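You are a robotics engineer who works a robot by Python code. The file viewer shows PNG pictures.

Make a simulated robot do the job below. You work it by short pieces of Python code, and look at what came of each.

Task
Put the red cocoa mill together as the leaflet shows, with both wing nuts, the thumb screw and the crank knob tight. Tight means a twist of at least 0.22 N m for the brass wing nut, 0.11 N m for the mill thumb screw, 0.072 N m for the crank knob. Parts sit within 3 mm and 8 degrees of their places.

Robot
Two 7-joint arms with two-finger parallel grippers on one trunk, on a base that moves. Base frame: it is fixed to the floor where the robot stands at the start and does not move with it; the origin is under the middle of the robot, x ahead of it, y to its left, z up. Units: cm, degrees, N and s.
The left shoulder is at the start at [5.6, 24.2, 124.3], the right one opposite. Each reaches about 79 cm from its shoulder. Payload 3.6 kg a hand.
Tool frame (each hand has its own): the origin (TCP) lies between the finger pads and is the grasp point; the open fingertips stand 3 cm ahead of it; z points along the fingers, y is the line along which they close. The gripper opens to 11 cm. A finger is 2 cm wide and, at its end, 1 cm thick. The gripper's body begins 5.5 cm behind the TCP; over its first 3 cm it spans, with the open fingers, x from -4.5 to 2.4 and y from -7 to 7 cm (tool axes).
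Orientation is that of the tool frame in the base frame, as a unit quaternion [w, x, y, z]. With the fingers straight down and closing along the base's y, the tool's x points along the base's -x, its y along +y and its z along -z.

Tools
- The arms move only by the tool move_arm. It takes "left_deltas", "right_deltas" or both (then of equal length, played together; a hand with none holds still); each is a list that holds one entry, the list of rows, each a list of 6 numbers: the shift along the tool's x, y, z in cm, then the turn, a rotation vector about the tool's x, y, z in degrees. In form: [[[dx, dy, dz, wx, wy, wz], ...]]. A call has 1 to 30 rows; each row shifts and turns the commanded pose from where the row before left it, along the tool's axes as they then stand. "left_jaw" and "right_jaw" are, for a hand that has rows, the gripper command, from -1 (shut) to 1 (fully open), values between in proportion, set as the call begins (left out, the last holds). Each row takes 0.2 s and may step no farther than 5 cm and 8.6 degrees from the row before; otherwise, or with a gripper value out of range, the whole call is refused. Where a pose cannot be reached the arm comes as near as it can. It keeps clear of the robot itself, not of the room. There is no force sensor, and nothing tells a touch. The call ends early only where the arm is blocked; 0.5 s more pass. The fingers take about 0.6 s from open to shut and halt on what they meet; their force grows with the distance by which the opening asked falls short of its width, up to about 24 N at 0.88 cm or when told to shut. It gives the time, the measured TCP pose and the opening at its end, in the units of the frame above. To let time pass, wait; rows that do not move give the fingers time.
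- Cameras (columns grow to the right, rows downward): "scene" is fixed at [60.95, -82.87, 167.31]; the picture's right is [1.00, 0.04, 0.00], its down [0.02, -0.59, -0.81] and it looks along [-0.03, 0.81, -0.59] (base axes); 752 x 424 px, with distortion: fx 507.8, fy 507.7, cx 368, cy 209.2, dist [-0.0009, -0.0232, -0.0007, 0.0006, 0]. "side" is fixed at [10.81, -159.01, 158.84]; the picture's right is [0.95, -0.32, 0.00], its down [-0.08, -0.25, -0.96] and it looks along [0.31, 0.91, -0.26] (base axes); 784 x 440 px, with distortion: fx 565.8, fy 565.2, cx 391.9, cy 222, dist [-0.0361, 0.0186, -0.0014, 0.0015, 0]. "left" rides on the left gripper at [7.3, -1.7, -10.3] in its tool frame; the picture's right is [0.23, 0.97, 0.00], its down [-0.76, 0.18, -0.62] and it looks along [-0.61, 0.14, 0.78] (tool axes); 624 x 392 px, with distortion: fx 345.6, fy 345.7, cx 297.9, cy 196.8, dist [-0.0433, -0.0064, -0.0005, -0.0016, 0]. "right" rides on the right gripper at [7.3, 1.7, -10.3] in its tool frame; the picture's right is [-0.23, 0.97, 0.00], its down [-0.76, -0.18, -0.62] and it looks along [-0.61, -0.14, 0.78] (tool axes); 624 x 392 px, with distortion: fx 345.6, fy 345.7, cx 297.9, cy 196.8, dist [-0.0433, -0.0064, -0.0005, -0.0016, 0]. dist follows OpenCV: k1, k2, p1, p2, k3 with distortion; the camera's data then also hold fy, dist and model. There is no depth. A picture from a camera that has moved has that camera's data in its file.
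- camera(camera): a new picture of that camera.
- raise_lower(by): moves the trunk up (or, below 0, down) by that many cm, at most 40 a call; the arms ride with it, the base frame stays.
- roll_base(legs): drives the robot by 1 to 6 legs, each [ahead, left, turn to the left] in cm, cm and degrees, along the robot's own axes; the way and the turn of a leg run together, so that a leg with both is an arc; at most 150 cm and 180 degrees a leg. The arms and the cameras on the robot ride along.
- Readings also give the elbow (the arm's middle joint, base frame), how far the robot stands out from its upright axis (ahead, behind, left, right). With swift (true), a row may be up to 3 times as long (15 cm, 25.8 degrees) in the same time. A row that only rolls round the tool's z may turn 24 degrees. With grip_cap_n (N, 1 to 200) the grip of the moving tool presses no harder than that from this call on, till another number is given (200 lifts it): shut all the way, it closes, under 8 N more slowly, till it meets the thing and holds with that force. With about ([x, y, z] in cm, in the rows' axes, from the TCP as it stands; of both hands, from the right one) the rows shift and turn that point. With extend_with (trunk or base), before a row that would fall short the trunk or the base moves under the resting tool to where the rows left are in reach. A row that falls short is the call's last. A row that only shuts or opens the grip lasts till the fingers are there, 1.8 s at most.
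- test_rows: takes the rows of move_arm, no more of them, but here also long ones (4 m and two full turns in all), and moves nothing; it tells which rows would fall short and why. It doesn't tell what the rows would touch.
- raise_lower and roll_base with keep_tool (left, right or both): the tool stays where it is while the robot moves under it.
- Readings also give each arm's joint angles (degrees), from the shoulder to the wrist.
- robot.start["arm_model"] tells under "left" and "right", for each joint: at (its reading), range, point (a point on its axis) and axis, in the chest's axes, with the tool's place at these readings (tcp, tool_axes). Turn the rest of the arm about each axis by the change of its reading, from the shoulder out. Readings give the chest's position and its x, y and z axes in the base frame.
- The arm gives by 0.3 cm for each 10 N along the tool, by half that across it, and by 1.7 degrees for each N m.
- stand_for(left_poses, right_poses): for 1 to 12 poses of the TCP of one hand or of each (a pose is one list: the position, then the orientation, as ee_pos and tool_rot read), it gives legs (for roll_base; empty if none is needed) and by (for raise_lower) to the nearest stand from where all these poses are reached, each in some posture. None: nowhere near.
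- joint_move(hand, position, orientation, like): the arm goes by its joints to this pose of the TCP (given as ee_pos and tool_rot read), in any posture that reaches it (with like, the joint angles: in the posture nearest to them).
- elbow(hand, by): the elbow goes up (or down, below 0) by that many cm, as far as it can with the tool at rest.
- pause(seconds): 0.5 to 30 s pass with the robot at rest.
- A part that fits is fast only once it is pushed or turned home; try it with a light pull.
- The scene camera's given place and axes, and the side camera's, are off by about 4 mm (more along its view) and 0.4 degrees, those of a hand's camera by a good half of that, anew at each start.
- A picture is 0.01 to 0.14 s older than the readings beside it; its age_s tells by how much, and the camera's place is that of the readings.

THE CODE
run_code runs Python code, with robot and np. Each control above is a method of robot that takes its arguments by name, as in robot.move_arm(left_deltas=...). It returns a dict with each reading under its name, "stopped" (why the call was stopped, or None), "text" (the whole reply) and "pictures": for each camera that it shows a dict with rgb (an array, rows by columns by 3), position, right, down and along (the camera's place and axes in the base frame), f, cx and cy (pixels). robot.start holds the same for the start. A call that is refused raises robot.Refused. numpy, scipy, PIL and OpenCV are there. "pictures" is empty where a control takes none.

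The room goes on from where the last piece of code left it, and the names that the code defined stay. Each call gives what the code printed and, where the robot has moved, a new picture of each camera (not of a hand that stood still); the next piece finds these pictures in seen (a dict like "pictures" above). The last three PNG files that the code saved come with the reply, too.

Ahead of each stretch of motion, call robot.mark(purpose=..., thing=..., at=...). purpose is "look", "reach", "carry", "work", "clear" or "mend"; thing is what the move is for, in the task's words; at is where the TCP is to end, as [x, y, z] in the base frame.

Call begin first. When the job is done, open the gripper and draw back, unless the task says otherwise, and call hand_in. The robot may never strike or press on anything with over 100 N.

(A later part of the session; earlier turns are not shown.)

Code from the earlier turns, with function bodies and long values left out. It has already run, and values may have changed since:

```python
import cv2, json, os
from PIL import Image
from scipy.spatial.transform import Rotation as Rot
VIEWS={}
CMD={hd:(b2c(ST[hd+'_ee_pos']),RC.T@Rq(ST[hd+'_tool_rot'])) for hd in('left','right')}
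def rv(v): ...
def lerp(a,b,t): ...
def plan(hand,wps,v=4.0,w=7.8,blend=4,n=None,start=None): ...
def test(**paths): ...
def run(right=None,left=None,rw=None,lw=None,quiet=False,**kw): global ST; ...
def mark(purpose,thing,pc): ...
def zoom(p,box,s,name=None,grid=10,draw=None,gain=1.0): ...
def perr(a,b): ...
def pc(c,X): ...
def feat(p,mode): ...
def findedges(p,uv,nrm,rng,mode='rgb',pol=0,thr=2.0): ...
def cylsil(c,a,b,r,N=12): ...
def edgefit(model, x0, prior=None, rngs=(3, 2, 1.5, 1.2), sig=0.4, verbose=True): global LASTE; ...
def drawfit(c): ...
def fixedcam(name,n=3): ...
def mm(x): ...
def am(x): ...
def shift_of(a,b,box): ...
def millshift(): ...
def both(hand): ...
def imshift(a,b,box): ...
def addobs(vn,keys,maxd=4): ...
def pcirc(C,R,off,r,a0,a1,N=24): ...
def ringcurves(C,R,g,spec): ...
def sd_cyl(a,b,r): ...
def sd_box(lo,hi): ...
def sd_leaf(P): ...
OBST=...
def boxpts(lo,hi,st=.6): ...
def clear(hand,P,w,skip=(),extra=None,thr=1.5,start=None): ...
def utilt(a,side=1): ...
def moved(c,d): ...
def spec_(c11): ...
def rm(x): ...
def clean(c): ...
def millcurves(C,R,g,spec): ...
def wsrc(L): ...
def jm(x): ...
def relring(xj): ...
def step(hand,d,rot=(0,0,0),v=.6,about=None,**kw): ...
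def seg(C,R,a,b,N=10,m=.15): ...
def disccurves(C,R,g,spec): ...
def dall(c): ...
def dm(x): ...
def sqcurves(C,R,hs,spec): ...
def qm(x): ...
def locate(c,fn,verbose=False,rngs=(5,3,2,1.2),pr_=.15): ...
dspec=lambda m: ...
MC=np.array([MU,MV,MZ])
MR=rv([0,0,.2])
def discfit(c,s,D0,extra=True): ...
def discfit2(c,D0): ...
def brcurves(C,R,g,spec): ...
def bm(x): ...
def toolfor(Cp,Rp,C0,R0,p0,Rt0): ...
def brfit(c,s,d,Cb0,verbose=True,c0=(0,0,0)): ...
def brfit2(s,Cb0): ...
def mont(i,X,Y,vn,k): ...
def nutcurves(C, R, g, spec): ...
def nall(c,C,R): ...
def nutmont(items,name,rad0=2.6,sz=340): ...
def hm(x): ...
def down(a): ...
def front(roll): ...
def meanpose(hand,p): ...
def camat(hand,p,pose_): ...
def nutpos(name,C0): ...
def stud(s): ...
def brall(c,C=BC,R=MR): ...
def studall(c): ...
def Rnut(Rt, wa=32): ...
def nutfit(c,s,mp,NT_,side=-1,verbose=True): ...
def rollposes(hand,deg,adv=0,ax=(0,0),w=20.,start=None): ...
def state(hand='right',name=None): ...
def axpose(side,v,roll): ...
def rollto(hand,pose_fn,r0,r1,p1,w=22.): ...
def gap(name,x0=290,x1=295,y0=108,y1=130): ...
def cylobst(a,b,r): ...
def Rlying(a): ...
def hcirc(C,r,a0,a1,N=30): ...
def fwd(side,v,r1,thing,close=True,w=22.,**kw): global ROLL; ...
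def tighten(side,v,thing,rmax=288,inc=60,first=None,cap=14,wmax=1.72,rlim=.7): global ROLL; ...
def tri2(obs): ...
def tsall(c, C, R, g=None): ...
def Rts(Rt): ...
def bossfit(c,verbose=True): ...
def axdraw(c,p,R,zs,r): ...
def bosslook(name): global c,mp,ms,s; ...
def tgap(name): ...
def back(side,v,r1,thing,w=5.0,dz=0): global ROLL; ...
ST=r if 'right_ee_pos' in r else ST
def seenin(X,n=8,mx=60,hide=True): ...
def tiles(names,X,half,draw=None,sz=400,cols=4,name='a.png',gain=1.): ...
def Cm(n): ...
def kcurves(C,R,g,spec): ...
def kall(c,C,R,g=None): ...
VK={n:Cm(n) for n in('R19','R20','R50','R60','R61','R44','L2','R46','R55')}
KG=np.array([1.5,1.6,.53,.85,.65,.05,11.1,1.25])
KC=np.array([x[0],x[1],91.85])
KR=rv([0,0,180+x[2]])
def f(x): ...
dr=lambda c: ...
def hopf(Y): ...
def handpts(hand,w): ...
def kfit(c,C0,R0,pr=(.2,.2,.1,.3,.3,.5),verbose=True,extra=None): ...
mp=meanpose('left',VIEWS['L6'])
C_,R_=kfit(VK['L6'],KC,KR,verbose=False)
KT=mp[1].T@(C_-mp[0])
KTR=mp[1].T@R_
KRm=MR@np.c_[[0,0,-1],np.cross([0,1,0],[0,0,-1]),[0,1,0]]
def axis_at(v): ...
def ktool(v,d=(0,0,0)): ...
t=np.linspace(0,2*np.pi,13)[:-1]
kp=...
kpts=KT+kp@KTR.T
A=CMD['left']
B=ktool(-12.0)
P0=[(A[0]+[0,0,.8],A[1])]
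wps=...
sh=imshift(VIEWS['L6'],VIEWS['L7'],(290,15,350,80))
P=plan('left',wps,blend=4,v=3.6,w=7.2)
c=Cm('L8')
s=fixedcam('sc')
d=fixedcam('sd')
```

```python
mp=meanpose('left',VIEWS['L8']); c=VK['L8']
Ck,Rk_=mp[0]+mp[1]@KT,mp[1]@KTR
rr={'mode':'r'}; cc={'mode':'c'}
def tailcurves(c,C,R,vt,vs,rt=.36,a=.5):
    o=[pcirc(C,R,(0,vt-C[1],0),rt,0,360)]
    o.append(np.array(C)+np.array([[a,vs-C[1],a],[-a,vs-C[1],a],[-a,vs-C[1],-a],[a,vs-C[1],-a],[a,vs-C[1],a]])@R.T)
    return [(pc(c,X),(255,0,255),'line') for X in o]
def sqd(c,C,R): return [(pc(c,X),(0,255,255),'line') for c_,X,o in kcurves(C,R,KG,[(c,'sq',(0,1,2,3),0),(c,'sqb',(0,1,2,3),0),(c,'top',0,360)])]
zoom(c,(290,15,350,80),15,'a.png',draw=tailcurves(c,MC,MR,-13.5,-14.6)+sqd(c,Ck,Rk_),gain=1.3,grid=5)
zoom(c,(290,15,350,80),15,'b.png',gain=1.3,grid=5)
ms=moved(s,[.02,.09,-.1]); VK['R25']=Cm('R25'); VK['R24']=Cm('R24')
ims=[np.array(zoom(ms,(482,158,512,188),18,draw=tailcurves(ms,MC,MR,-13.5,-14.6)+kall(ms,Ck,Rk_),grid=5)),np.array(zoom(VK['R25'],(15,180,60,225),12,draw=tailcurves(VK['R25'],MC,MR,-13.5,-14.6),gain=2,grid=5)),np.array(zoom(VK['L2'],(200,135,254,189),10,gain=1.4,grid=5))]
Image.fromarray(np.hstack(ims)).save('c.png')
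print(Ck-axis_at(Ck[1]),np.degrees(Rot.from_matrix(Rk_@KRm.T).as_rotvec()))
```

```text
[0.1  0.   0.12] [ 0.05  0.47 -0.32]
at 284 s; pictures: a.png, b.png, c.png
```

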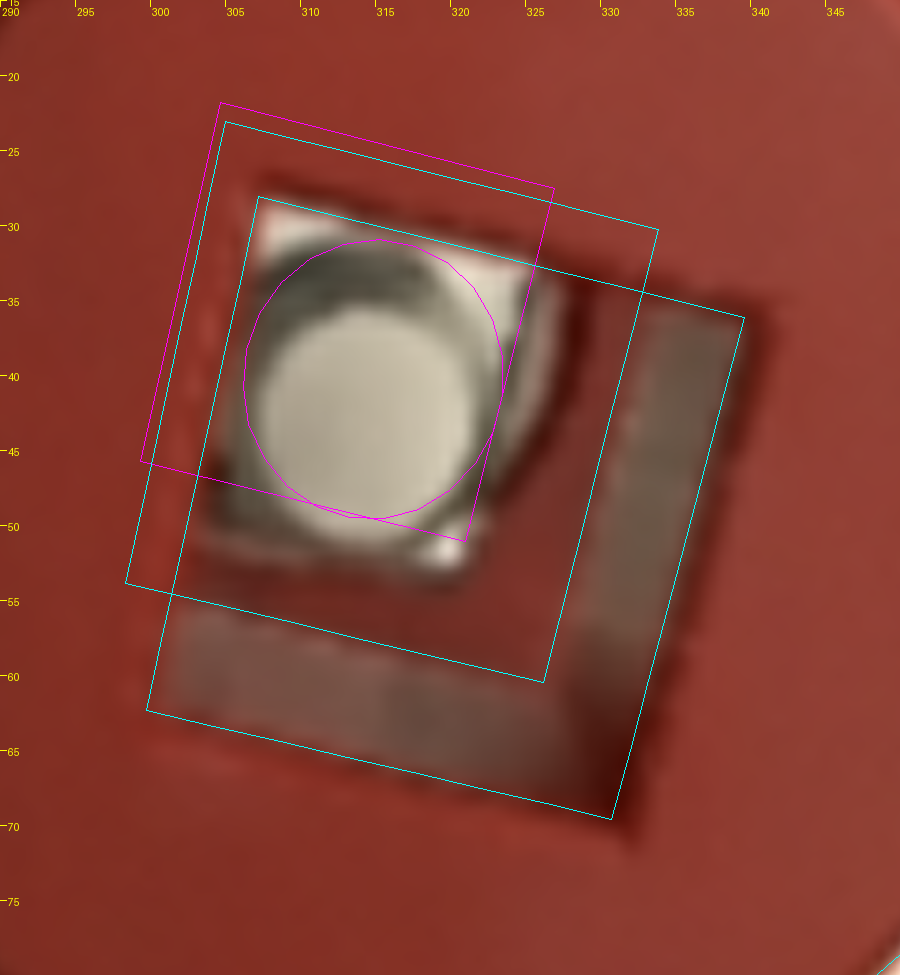

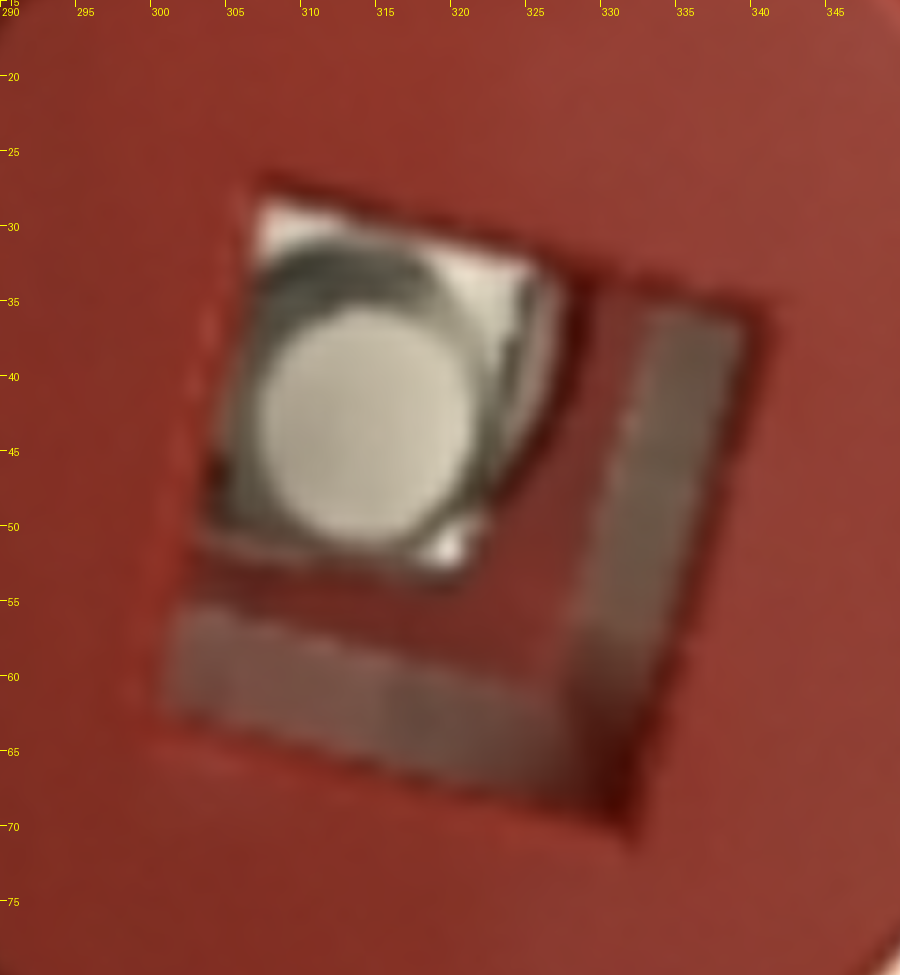

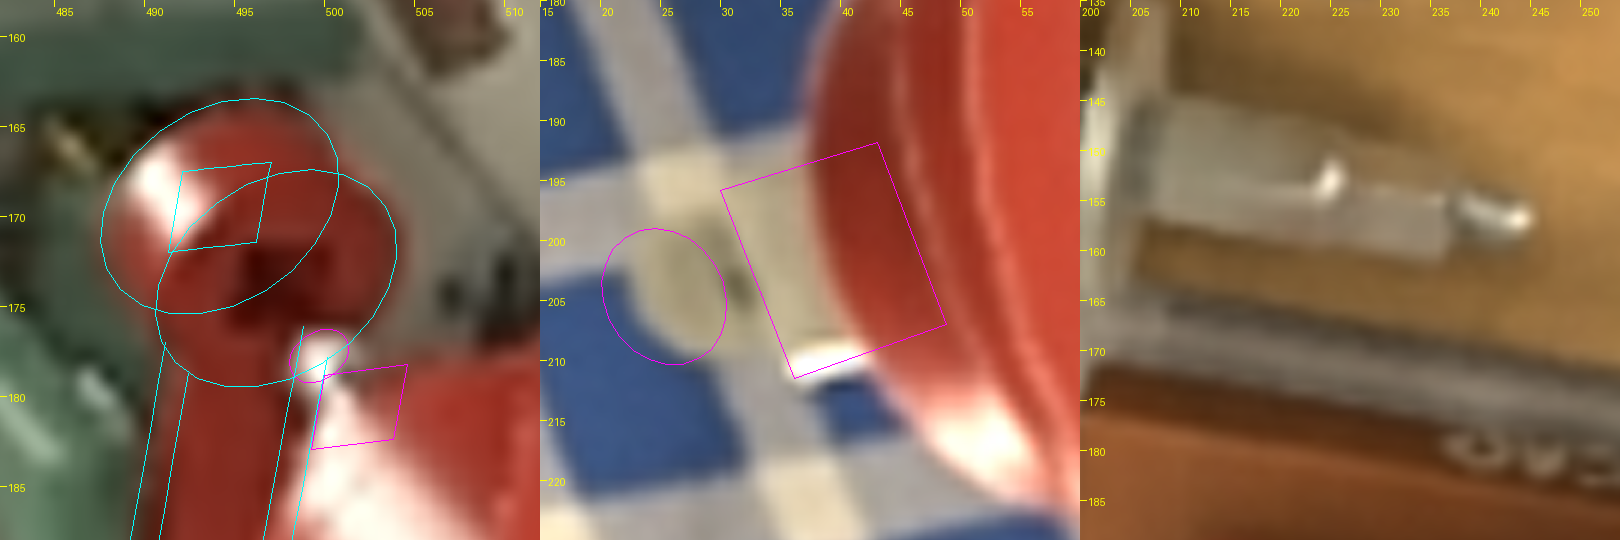

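```python
def tailfit(name,vt=-13.65,vs=-14.6,x0=(0,-.1,0),verbose=True,sq=True):
    c=Cm(name); mp=meanpose('left',VIEWS[name]); Ck,Rk_=mp[0]+mp[1]@KT,mp[1]@KTR
    def f(x):
        C=axis_at(vt)+[x[0],0,x[1]]; R=MR@rv([0,x[2],0]); L=[(c,pcirc(C,R,(0,0,0),x[3],0,360,30),dict(mode='r',src=c))]; a=x[4]; y=vs-vt
        if sq: L+=[(c,seg(C,R,[a,y,-a],[-a,y,-a],12,.12),dict(mode='c',src=c)),(c,seg(C,R,[-a,y,-a*.1],[-a,y,a*.55],8,.05),dict(mode='r',src=c))]
        return L
    x=edgefit(f,[*x0,.3,.5],[.2,.2,3,.05,.02],rngs=(2.5,2,1.5,1.2),verbose=verbose)
    def g(y):
        return kcurves(Ck+Rk_@[y[0],y[1],0],Rk_@rv([0,0,y[2]]),KG,[(c,'top',-25,25,rr),(c,'top',60,120,rr),(c,'top',240,300,rr),(c,'at+',6.5,8.5,cc)])
    keep=LASTE; y=edgefit(g,[0,0,0],[.1,.1,.3],rngs=(2,1.5),verbose=verbose); globals()['LASTE']=LASTE+keep
    Ck2=Ck+Rk_@[y[0],y[1],0]
    d_=Ck2-(axis_at(Ck2[1])+[x[0],0,x[1]]); print('hub face v',round(Ck2[1],2),'hub - tail axis',d_.round(3),'tail roll',round(x[2],1),'crank rot',np.degrees(Rot.from_matrix(Rk_@KRm.T).as_rotvec()).round(2))
    zoom(c,(290,15,350,80),12,'a.png',draw=drawfit(c),gain=1.3,grid=5); return d_,x
d_,x=tailfit('L8')
```

```text
fit [-0.002, -0.154, 1.936, 0.298, 0.497] 
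 +- [0.009, 0.008, 1.395, 0.008, 0.009] 
 res [(30, -0.03, 0.51), (11, 0.07, 0.25), (6, -0.47, 0.71)]
fit [-0.041, 0.026, -0.214] 
 +- [0.006, 0.006, 0.077] 
 res [(24, -0.07, 0.4), (21, -0.26, 0.76), (24, -0.58, 0.72), (8, 0.03, 0.33)]
hub face v -12.04 hub - tail axis [0.08 0.   0.31] tail roll 1.9 crank rot [ 0.05  0.47 -0.32]
at 284 s; pictures: a.png
```

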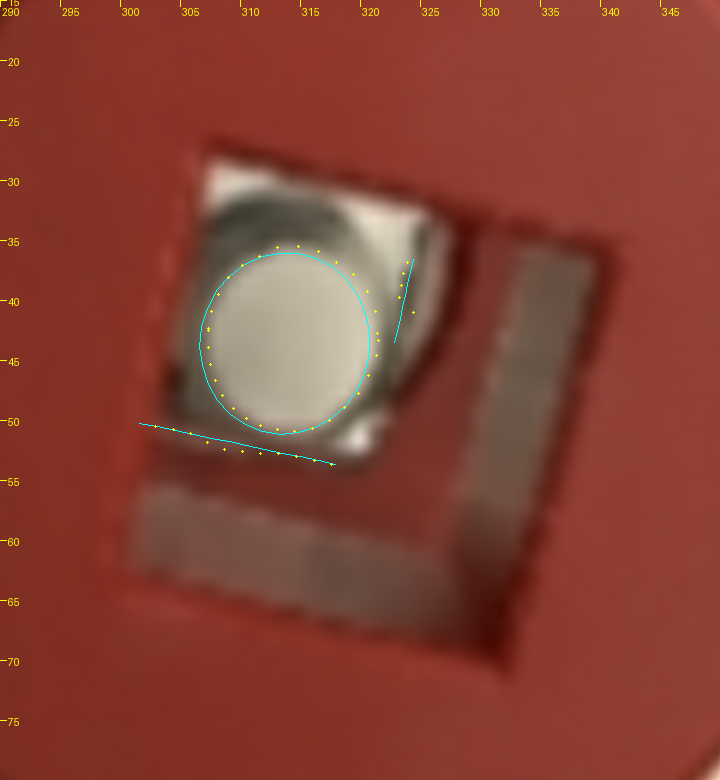

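```python
def kstep(d,rot=(0,0,0),v=.5,first=None,**kw):
    p_,R_=CMD['left']; hub=p_+R_@KT; D=rv(rot); Rn=D@R_; pn=hub+np.array(d)-Rn@KT
    w=[(pn,Rn)]
    if first is not None: w=[(pn-[0,d[1]*(1-first),0],Rn)]+w
    mark('carry','crank',pn); return run(left=plan('left',w,v=v,blend=.15),quiet=True,**kw)
kstep([-.08,-1.25,-.27],[0,.8,.25],first=.6); state('left','L9')
d_,x=tailfit('L9',x0=(0,-.15,1.5))
```

```text
tool err xyz [ 0.03  0.07 -0.05] rot [-0.06 -0.1  -0.26] uvz [-0.07  0.05  0.02] w 1.73 v -9.96 j7 -112.0 elb [ 55.   12.3 101.6] t 285.4
fit [-0.03, -0.251, 5.502, 0.3, 0.483] 
 +- [0.009, 0.008, 1.463, 0.008, 0.008] 
 res [(22, 0.03, 0.71), (10, -0.01, 0.26), (8, -0.06, 0.19)]
fit [-0.041, 0.0, 0.019] 
 +- [0.006, 0.005, 0.071] 
 res [(24, -0.05, 0.36), (24, 0.11, 0.8), (24, -0.1, 0.63), (12, 0.03, 0.33)]
hub face v -13.21 hub - tail axis [-0.12  0.    0.04] tail roll 5.5 crank rot [0.1  1.05 0.16]
at 285 s; pictures: scene, left, side, a.png
```

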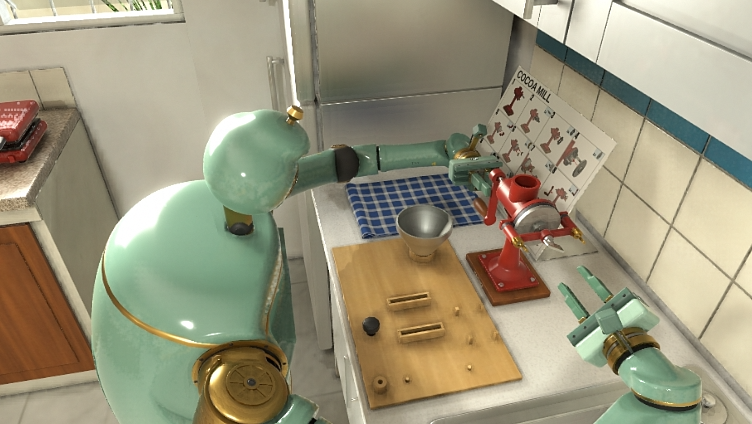

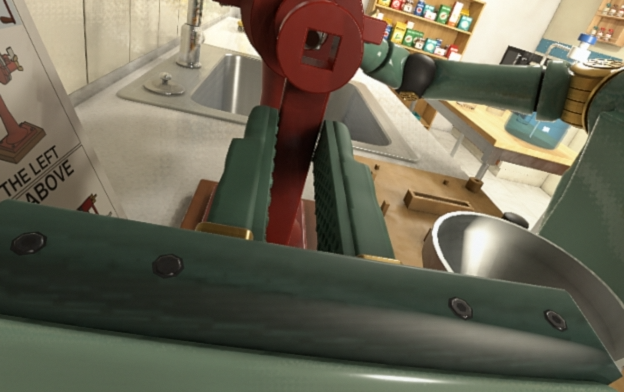

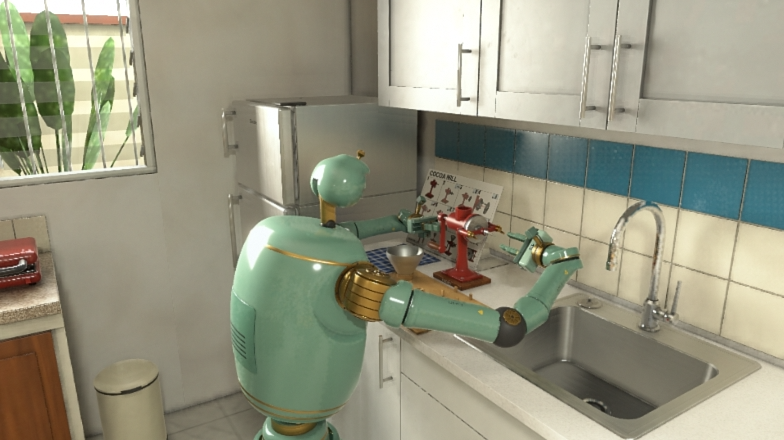

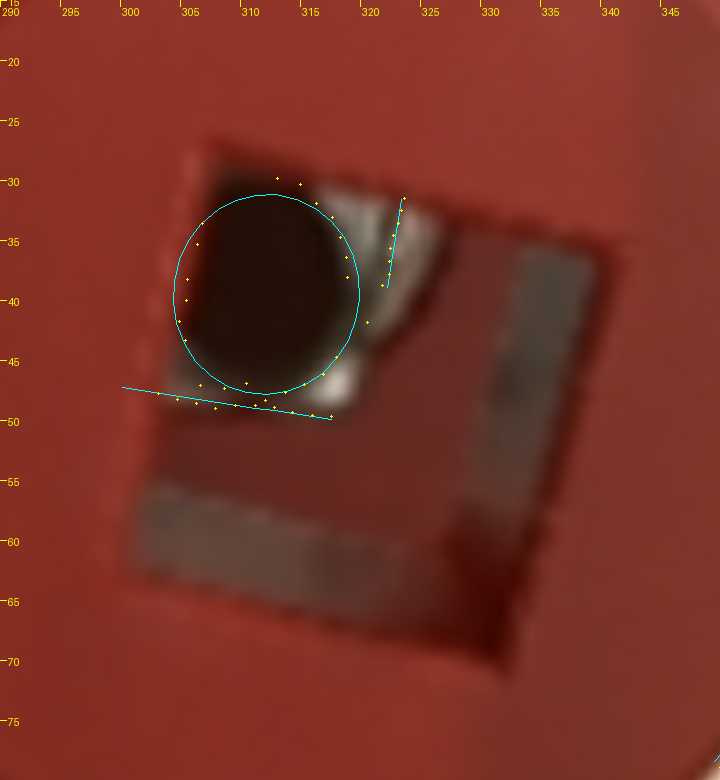

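```python
def discwarp(name,R_=4.3,N=430):
    c=Cm(name); g=np.linspace(-R_,R_,N); X,Z=np.meshgrid(g,-g); Pw=MC+np.c_[X.ravel(),np.full(N*N,-2.58),Z.ravel()]@MR.T
    uv=pc(c,Pw).astype(np.float32); im=cv2.remap(np.asarray(c['rgb'],np.float32),uv[:,0].reshape(N,N),uv[:,1].reshape(N,N),cv2.INTER_CUBIC); return im
ims=[]
for n in('R42','R79','R85','R89','R91','R93','R94','R95'):
    im=discwarp(n).mean(2); hp=im-cv2.GaussianBlur(im,(0,0),14); ims.append(np.clip(128+hp*14,0,255).astype(np.uint8))
Image.fromarray(np.vstack([np.hstack(ims[:4]),np.hstack(ims[4:])])).save('a.png')
c9=Cm('L9'); c8=Cm('L8')
def rect(c,v,N=500,h=1.):
    g=np.linspace(-h,h,N); X,Z=np.meshgrid(-g,-g); Pw=axis_at(v)+[0,0,-.2]+np.c_[X.ravel(),np.zeros(N*N),Z.ravel()]
    uv=pc(c,Pw).astype(np.float32); im=cv2.remap(np.asarray(c['rgb'],np.float32),uv[:,0].reshape(N,N),uv[:,1].reshape(N,N),cv2.INTER_CUBIC); im=255*np.clip(im/255,0,1)**.7
    im[::50,:,:]=[0,200,200]; im[:,::50,:]=[0,200,200]; return im.astype(np.uint8)
Image.fromarray(np.hstack([rect(c8,-14.6,700),rect(c9,-14.6,700)])).save('b.png')
```

```text
at 285 s; pictures: a.png, b.png
```

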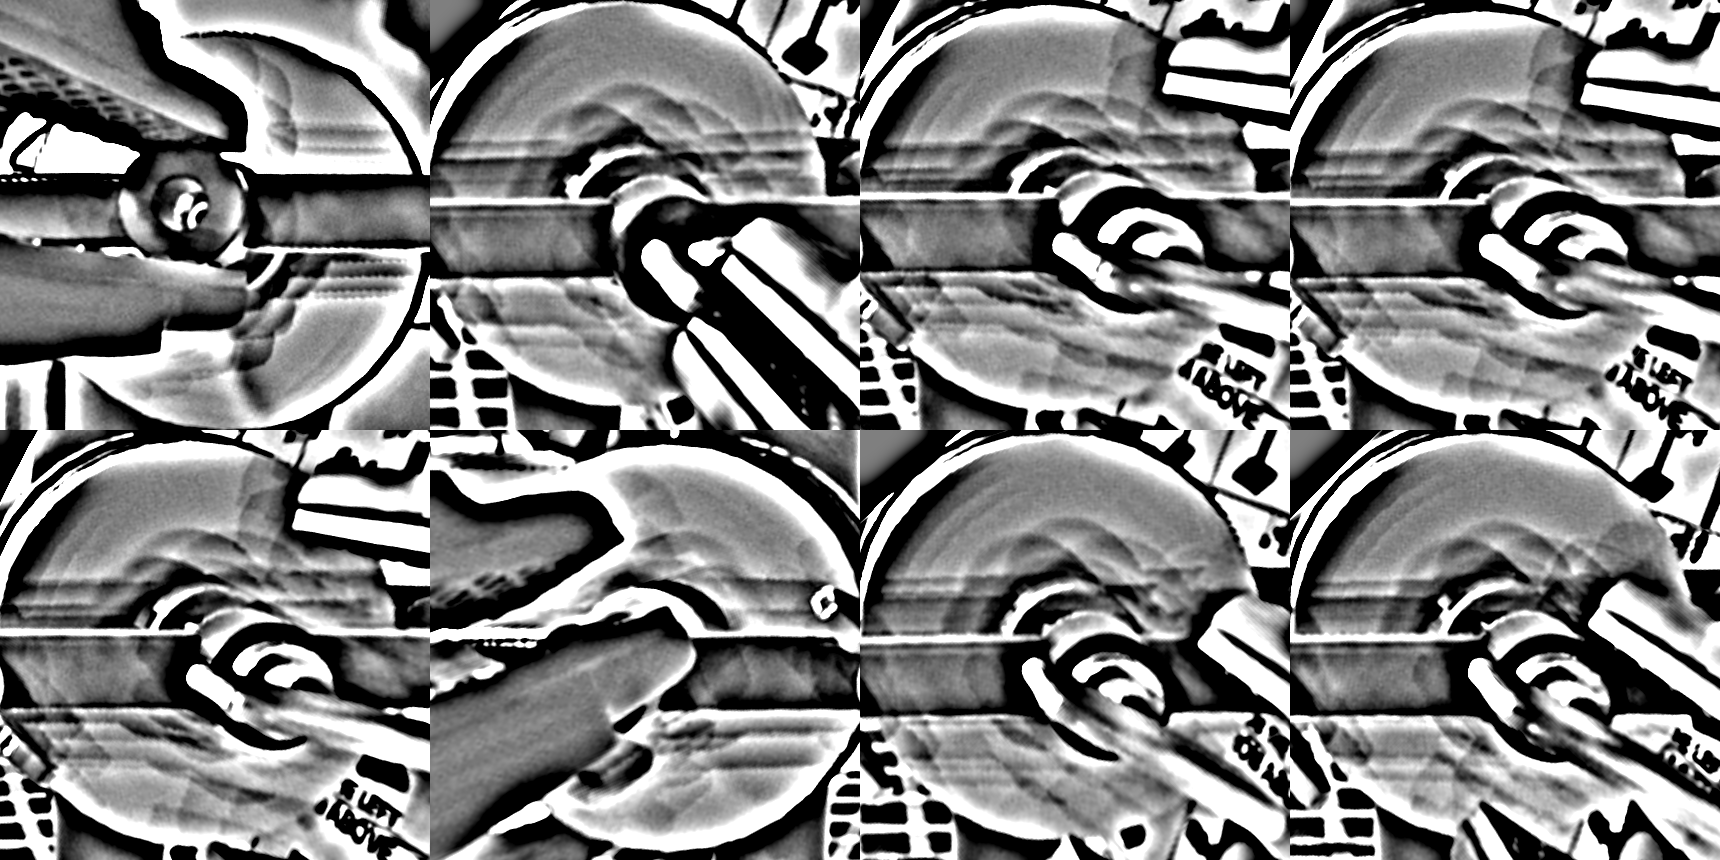

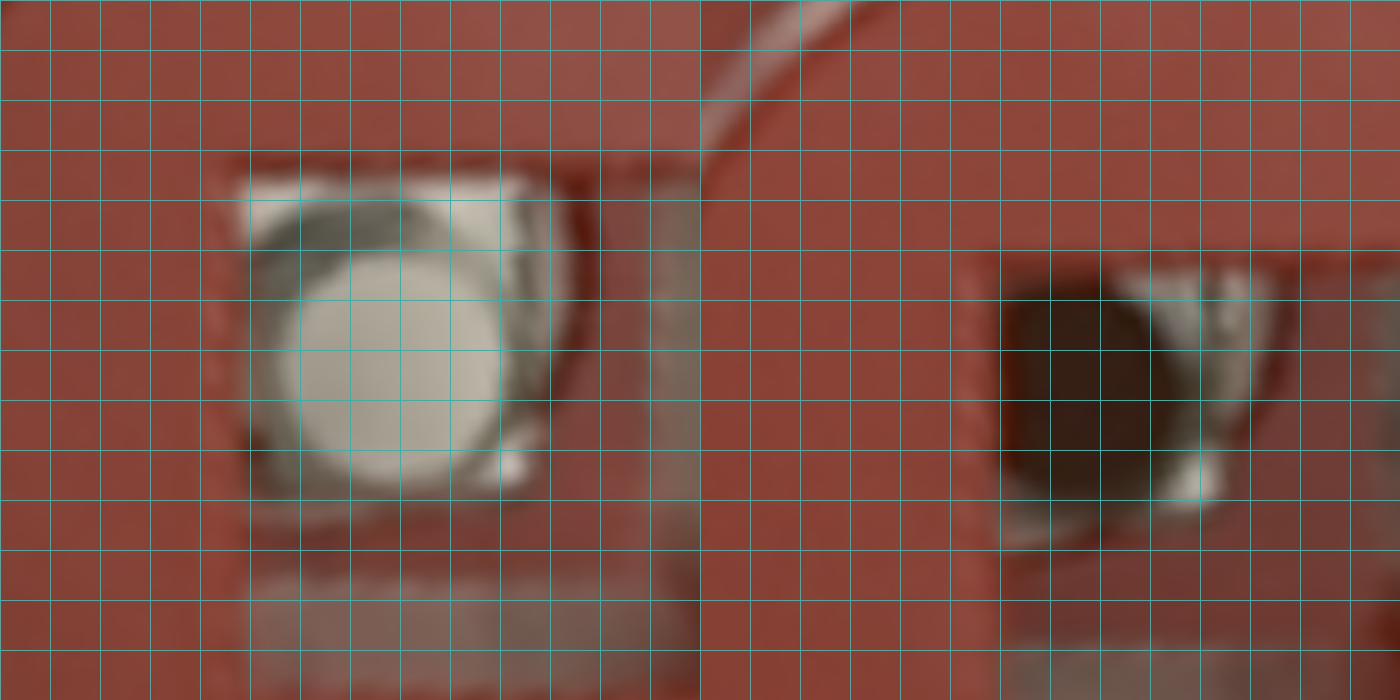

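```python
kstep([.1,-1.1,-.02],[0,3,0],first=.3,v=.45); state('left','L10')
d_,x=tailfit('L10',x0=(-.02,-.22,4))
Image.fromarray(rect(Cm('L10'),-14.6,700)).save('b.png')
zoom(VIEWS['L10'],(290,15,350,80),12,'c.png',gain=1.6,grid=5)
```

```text
tool err xyz [-0.02  0.02 -0.15] rot [-0.07  0.33 -0.4 ] uvz [-0.03  0.14 -0.03] w 1.73 v -10.97 j7 -107.7 elb [ 54.9  12.5 101.8] t 286.7
fit [-0.091, -0.164, 3.915, 0.329, 0.489] 
 +- [0.008, 0.007, 1.363, 0.006, 0.007] 
 res [(25, -0.05, 0.42), (9, -0.04, 0.52), (8, 0.03, 0.24)]
fit [-0.044, -0.004, -0.005] 
 +- [0.005, 0.006, 0.075] 
 res [(24, -0.01, 0.14), (24, -0.31, 0.97), (24, -0.46, 0.78), (14, 0.02, 0.49)]
hub face v -14.19 hub - tail axis [ 0.1  0.  -0.1] tail roll 3.9 crank rot [-0.32  4.19  0.14]
at 287 s; pictures: scene, left, side, a.png, b.png, c.png
```

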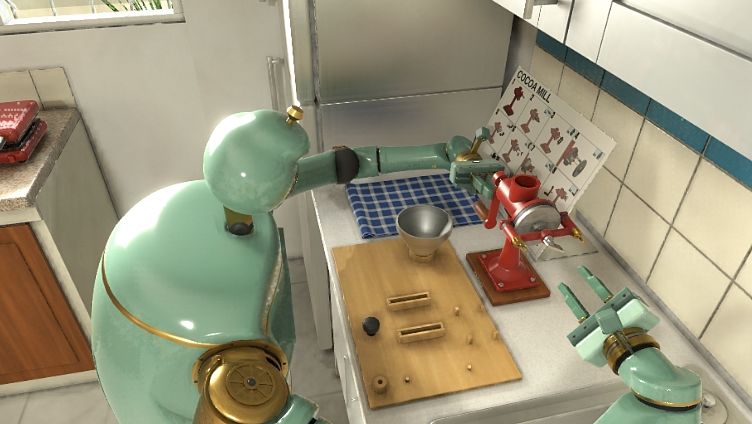

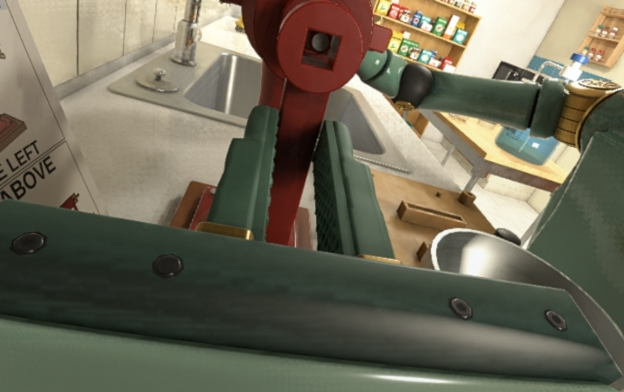

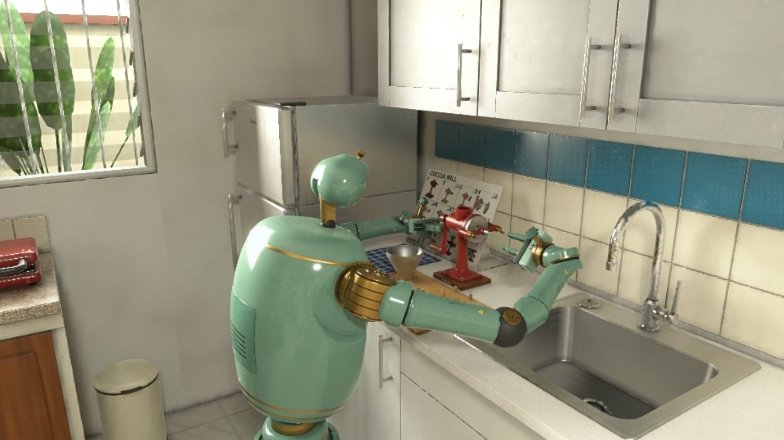

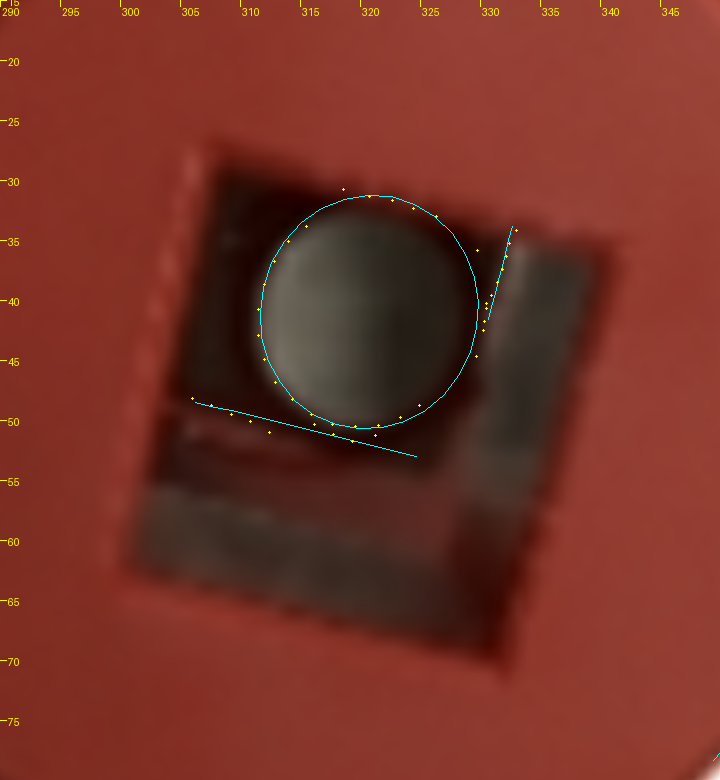

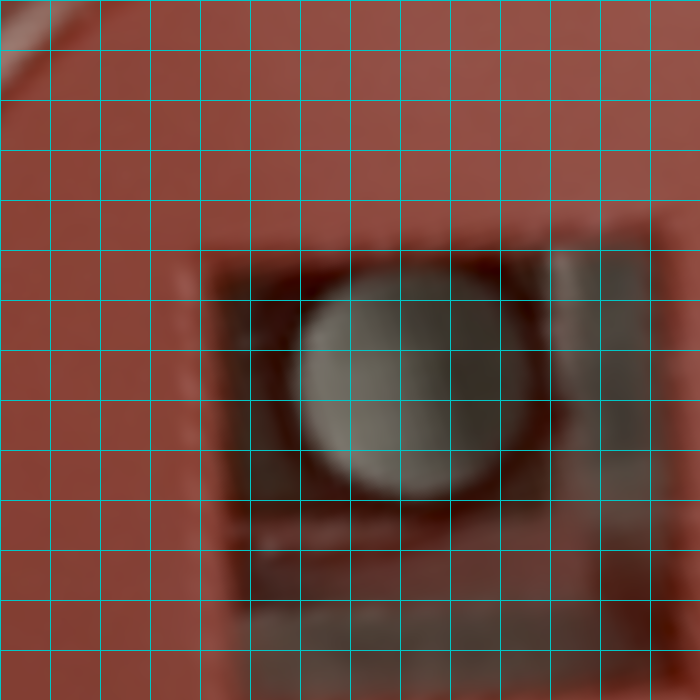

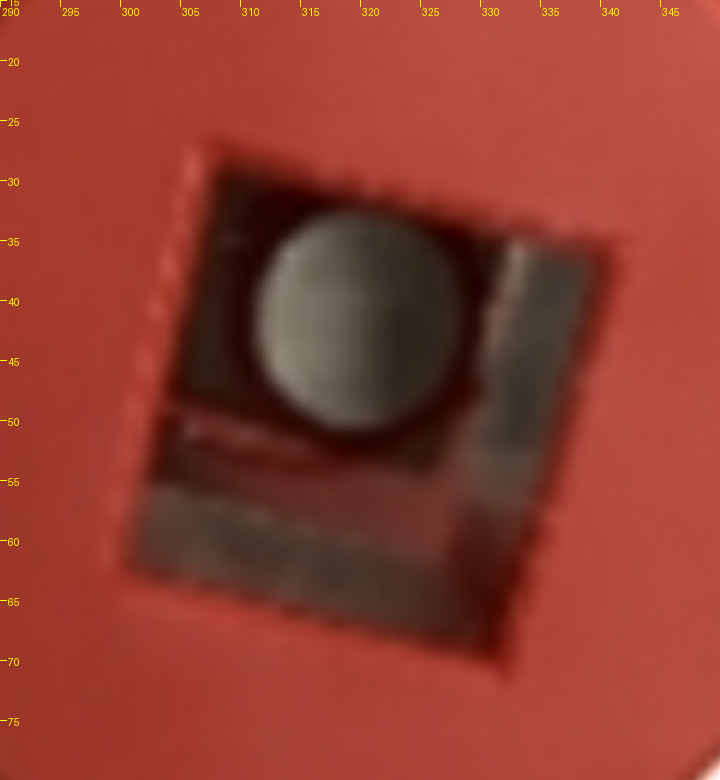

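```python
def tipoff(name,vt=-13.65,uv0=None):
    c=Cm(name); mp=meanpose('left',VIEWS[name]); Ck,Rk_=mp[0]+mp[1]@KT,mp[1]@KTR
    y=edgefit(lambda y:kcurves(Ck+Rk_@[y[0],y[1],0],Rk_,KG,[(c,'sq',(0,1,2,3),.2,{'mode':'c'})]),[0,0],[.1,.1],rngs=(2,1.5),verbose=False); keep=LASTE
    Ck=Ck+Rk_@[y[0],y[1],0]; dep=vt-Ck[1]; Rr=np.c_[Rk_[:,1],Rk_[:,2],Rk_[:,0]]
    x=edgefit(lambda x:[(c,pcirc(Ck+Rk_@[x[0],x[1],dep],Rr,(0,0,0),x[2],0,360,30),dict(mode='r',src=c,thr=1.))],[*(uv0 or (0,0)),.3],[.2,.2,.02],rngs=(4,3,2,1.5),verbose=False); globals()['LASTE']=LASTE+keep
    d_=-Rk_@[x[0],x[1],0]; print(name,'hub shift in hand',y.round(3),'face v',round(Ck[1],2),'hub - tip',d_.round(3),'r',round(x[2],3))
    zoom(c,(290,15,350,80),12,'a.png',draw=drawfit(c),gain=1.6,grid=5); return d_
tipoff('L10',uv0=(-.1,.08))
kstep([-.07,-.25,.1],[0,-1,0],v=.3); state('left','L11'); tipoff('L11')
```

```text
L10 hub shift in hand [0.01 0.03] face v -14.19 hub - tip [ 0.08 -0.   -0.15] r 0.331
tool err xyz [ 0.07 -0.15 -0.09] rot [ 0.04  0.44 -0.65] uvz [0.15 0.1  0.05] w 1.73 v -11.26 j7 -108.2 elb [ 55.2  12.4 101.7] t 287.4
L11 hub shift in hand [0.01 0.03] face v -14.47 hub - tip [0.03 0.   0.01] r 0.306
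at 288 s; pictures: scene, left, side, a.png
```

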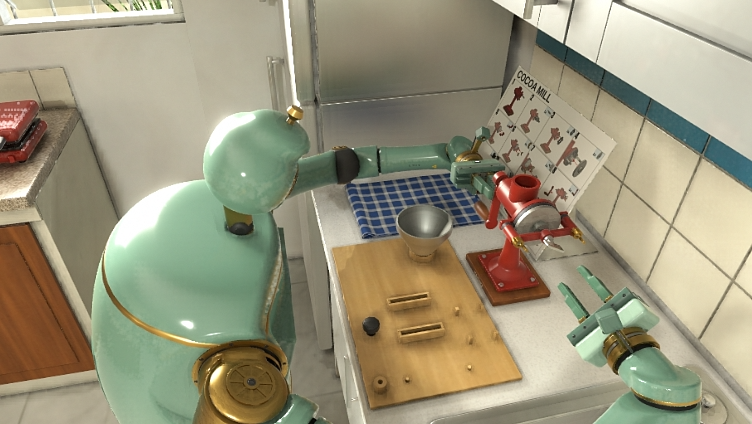

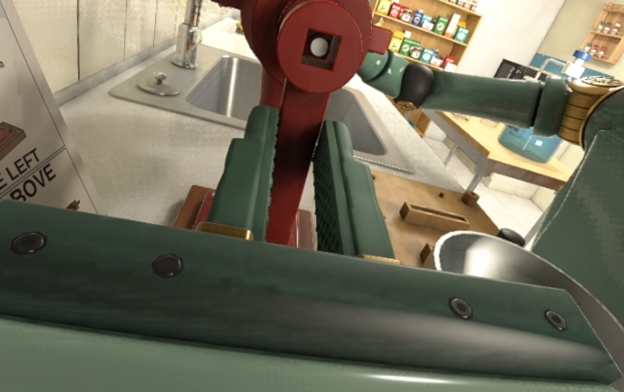

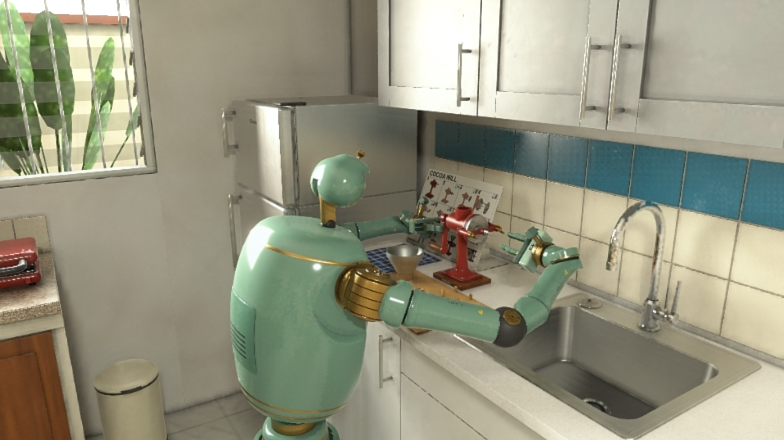

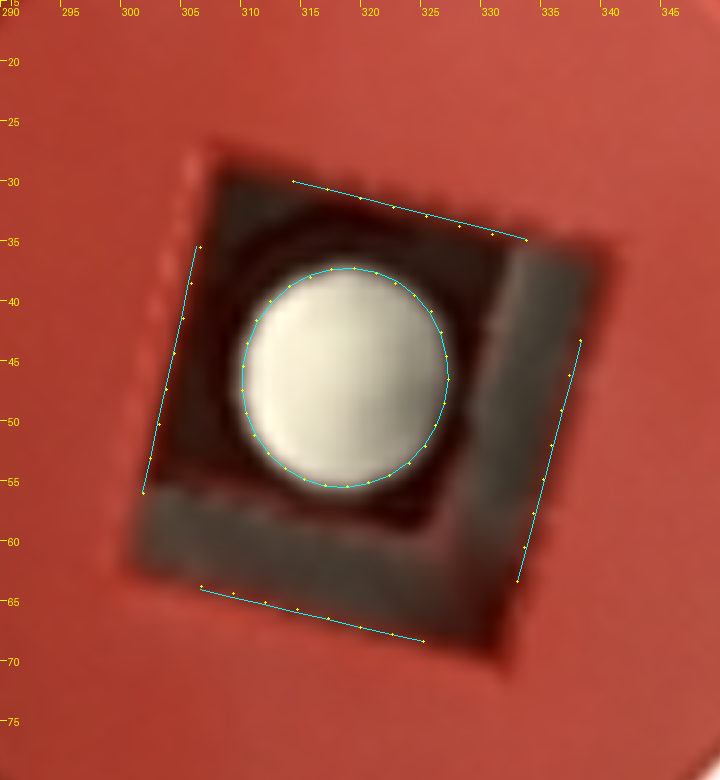

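```python
kstep([-.01,-.55,0],v=.3); b=state('left','L12'); tipoff('L12')
print('hub shift px',imshift(VIEWS['L11'],VIEWS['L12'],(285,72,350,98)))
```

```text
tool err xyz [ 0.15 -0.15  0.04] rot [ 0.01  0.05 -0.6 ] uvz [ 0.16 -0.02  0.15] w 1.73 v -11.93 j7 -107.3 elb [ 55.4  12.1 101.6] t 288.6
L12 hub shift in hand [0.01 0.03] face v -15.17 hub - tip [0.06 0.   0.07] r 0.305
hub shift px (array([2.09, 1.07], dtype=float32), 0.958)
at 289 s; pictures: scene, left, side, a.png
```

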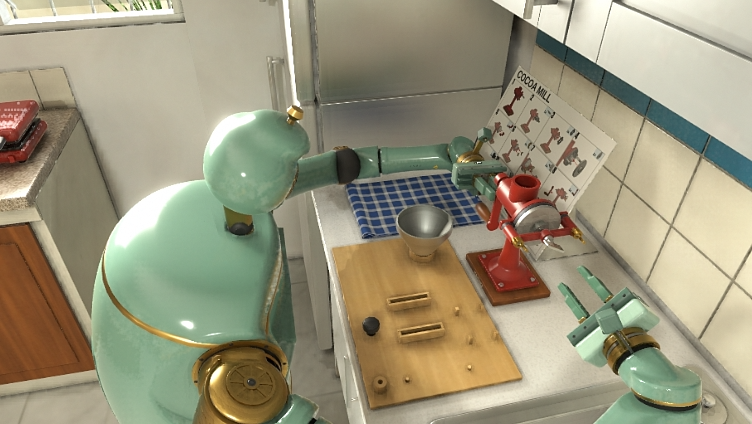

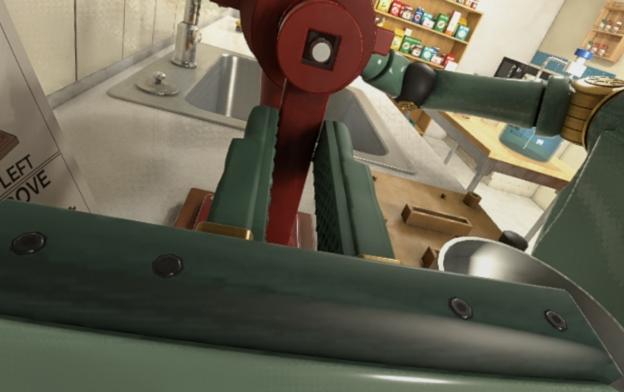

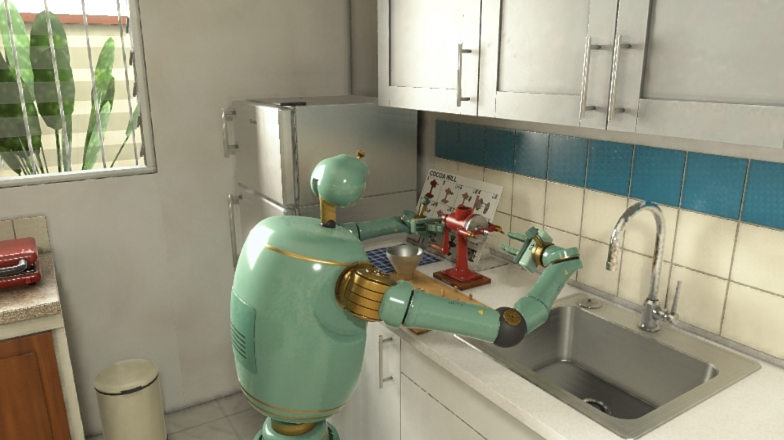

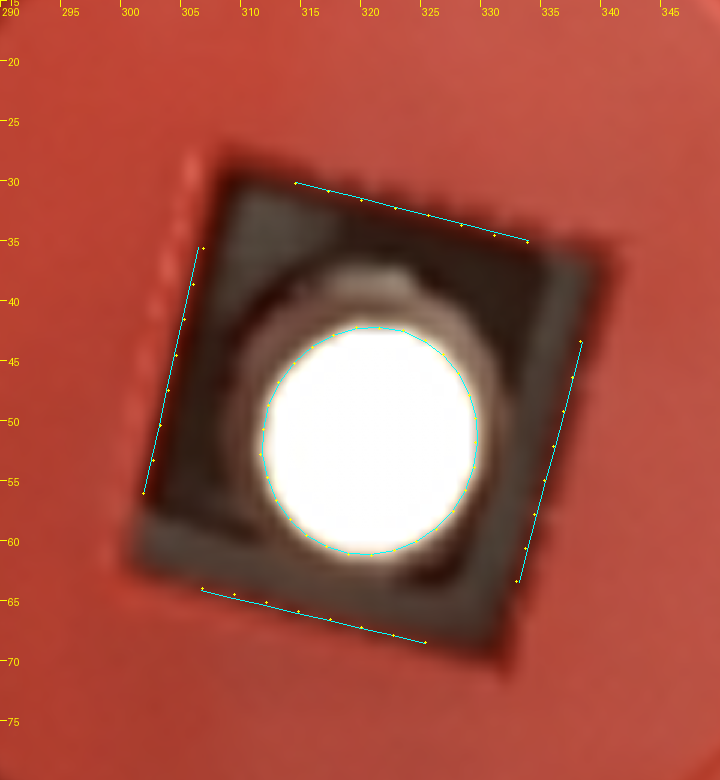

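```python
kstep([-.05,-1.05,-.05],v=.35); b=state('left','L13'); tipoff('L13')
zoom(VIEWS['L13'],(250,0,400,130),7,'b.png',gain=1.3)
```

```text
tool err xyz [ 0.22 -0.1  -0.28] rot [ 0.25  0.34 -0.7 ] uvz [0.11 0.31 0.18] w 1.73 v -12.65 j7 -107.3 elb [ 55.4  12.  101.7] t 290.1
L13 hub shift in hand [0.01 0.04] face v -15.87 hub - tip [-0.01  0.    0.05] r 0.3
at 290 s; pictures: scene, left, side, a.png, b.png
```

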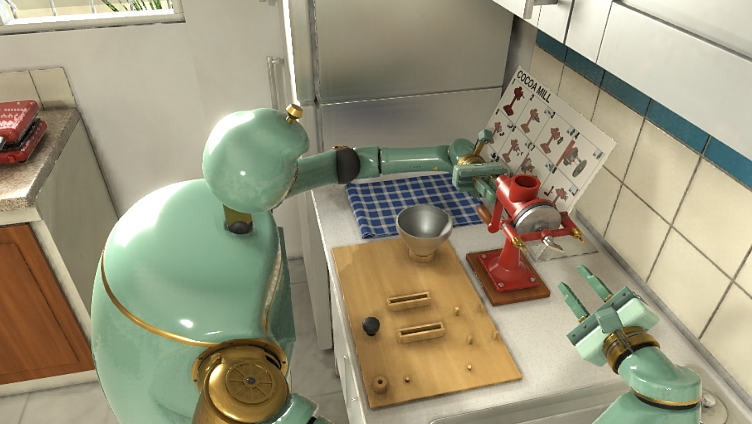

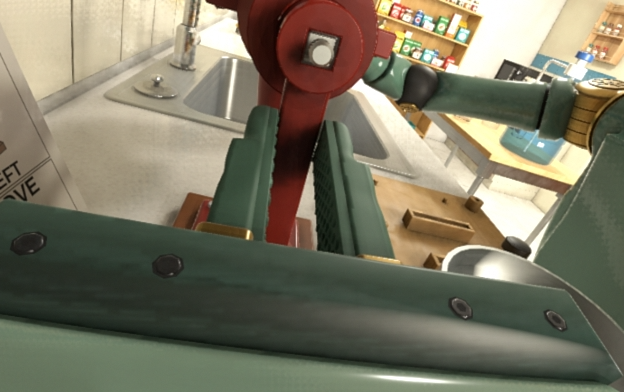

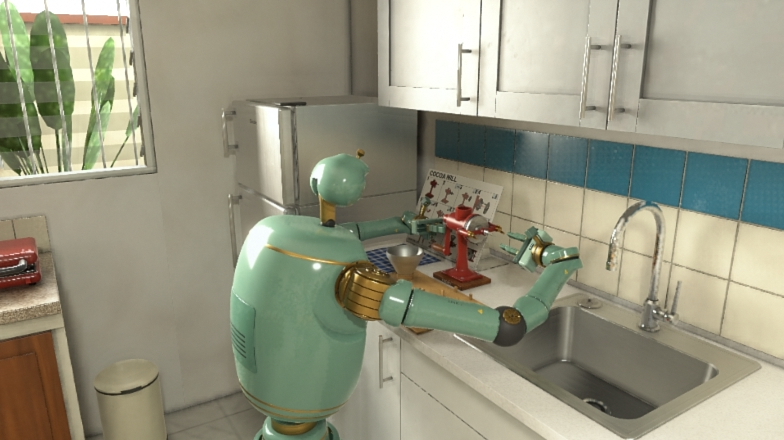

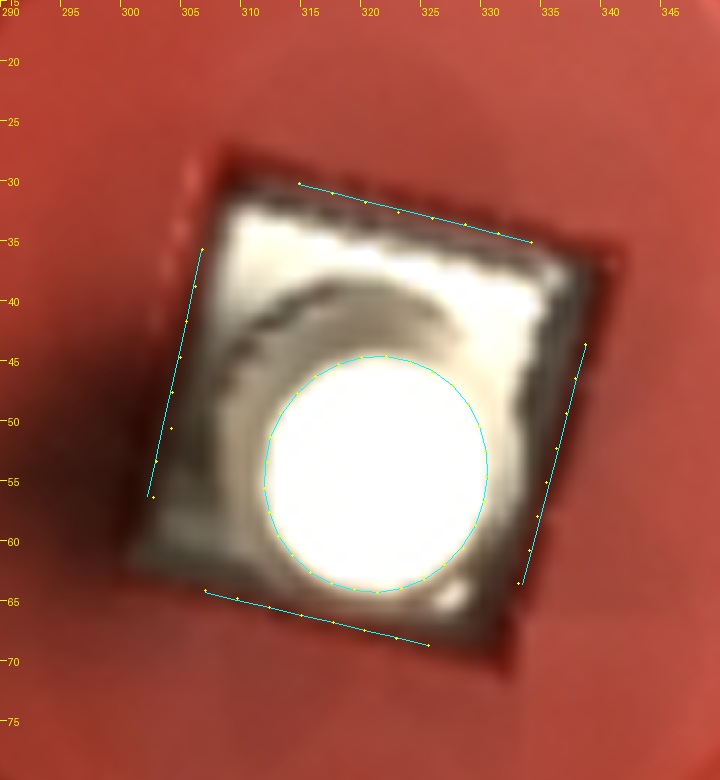

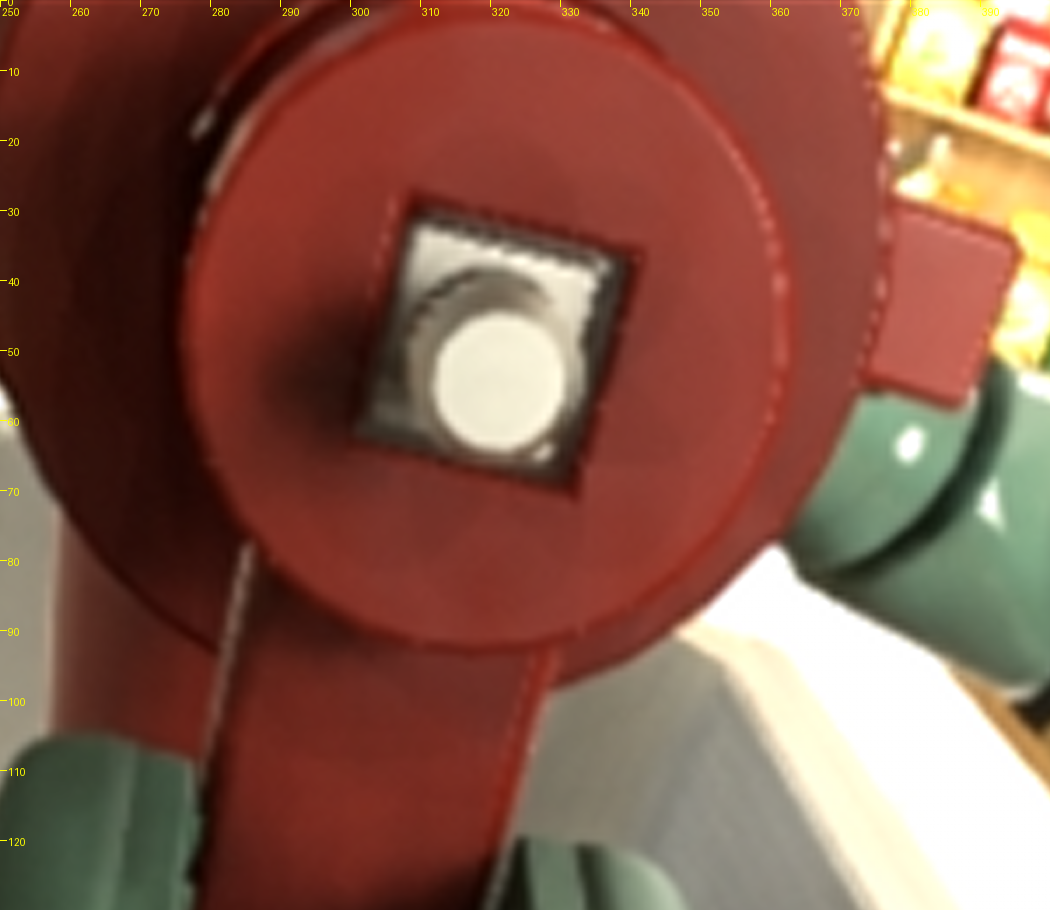

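```python
mark('work','crank',CMD['left'][0]+[0,-.3,0])
r=step('left',[0,-.3,0],v=.3,quiet=True); b=state('left','L14'); tipoff('L14')
print('tip',imshift(VIEWS['L13'],VIEWS['L14'],(308,42,333,67)),'ear',imshift(VIEWS['L13'],VIEWS['L14'],(372,22,400,62)))
s=fixedcam('sc'); d=fixedcam('sd'); mp=meanpose('left',VIEWS['L14']); Ck,Rk_=mp[0]+mp[1]@KT,mp[1]@KTR
zoom(s,(470,160,530,235),12,'b.png',draw=kall(moved(s,[.02,.09,-.1]),Ck,Rk_)); zoom(d,(425,200,470,260),14,'c.png')
```

```text
tool err xyz [ 0.16 -0.08 -0.45] rot [ 0.06  0.32 -0.56] uvz [0.08 0.46 0.1 ] w 1.74 v -12.8 j7 -107.2 elb [ 55.4  12.  101.7] t 290.9
L14 hub shift in hand [0.07 0.06] face v -16.02 hub - tip [-0.03 -0.   -0.03] r 0.299
tip (array([0.51, 0.37], dtype=float32), 0.996) ear (array([ 0.3 , -0.06], dtype=float32), 0.963)
at 291 s; pictures: scene, side, a.png, b.png, c.png
```

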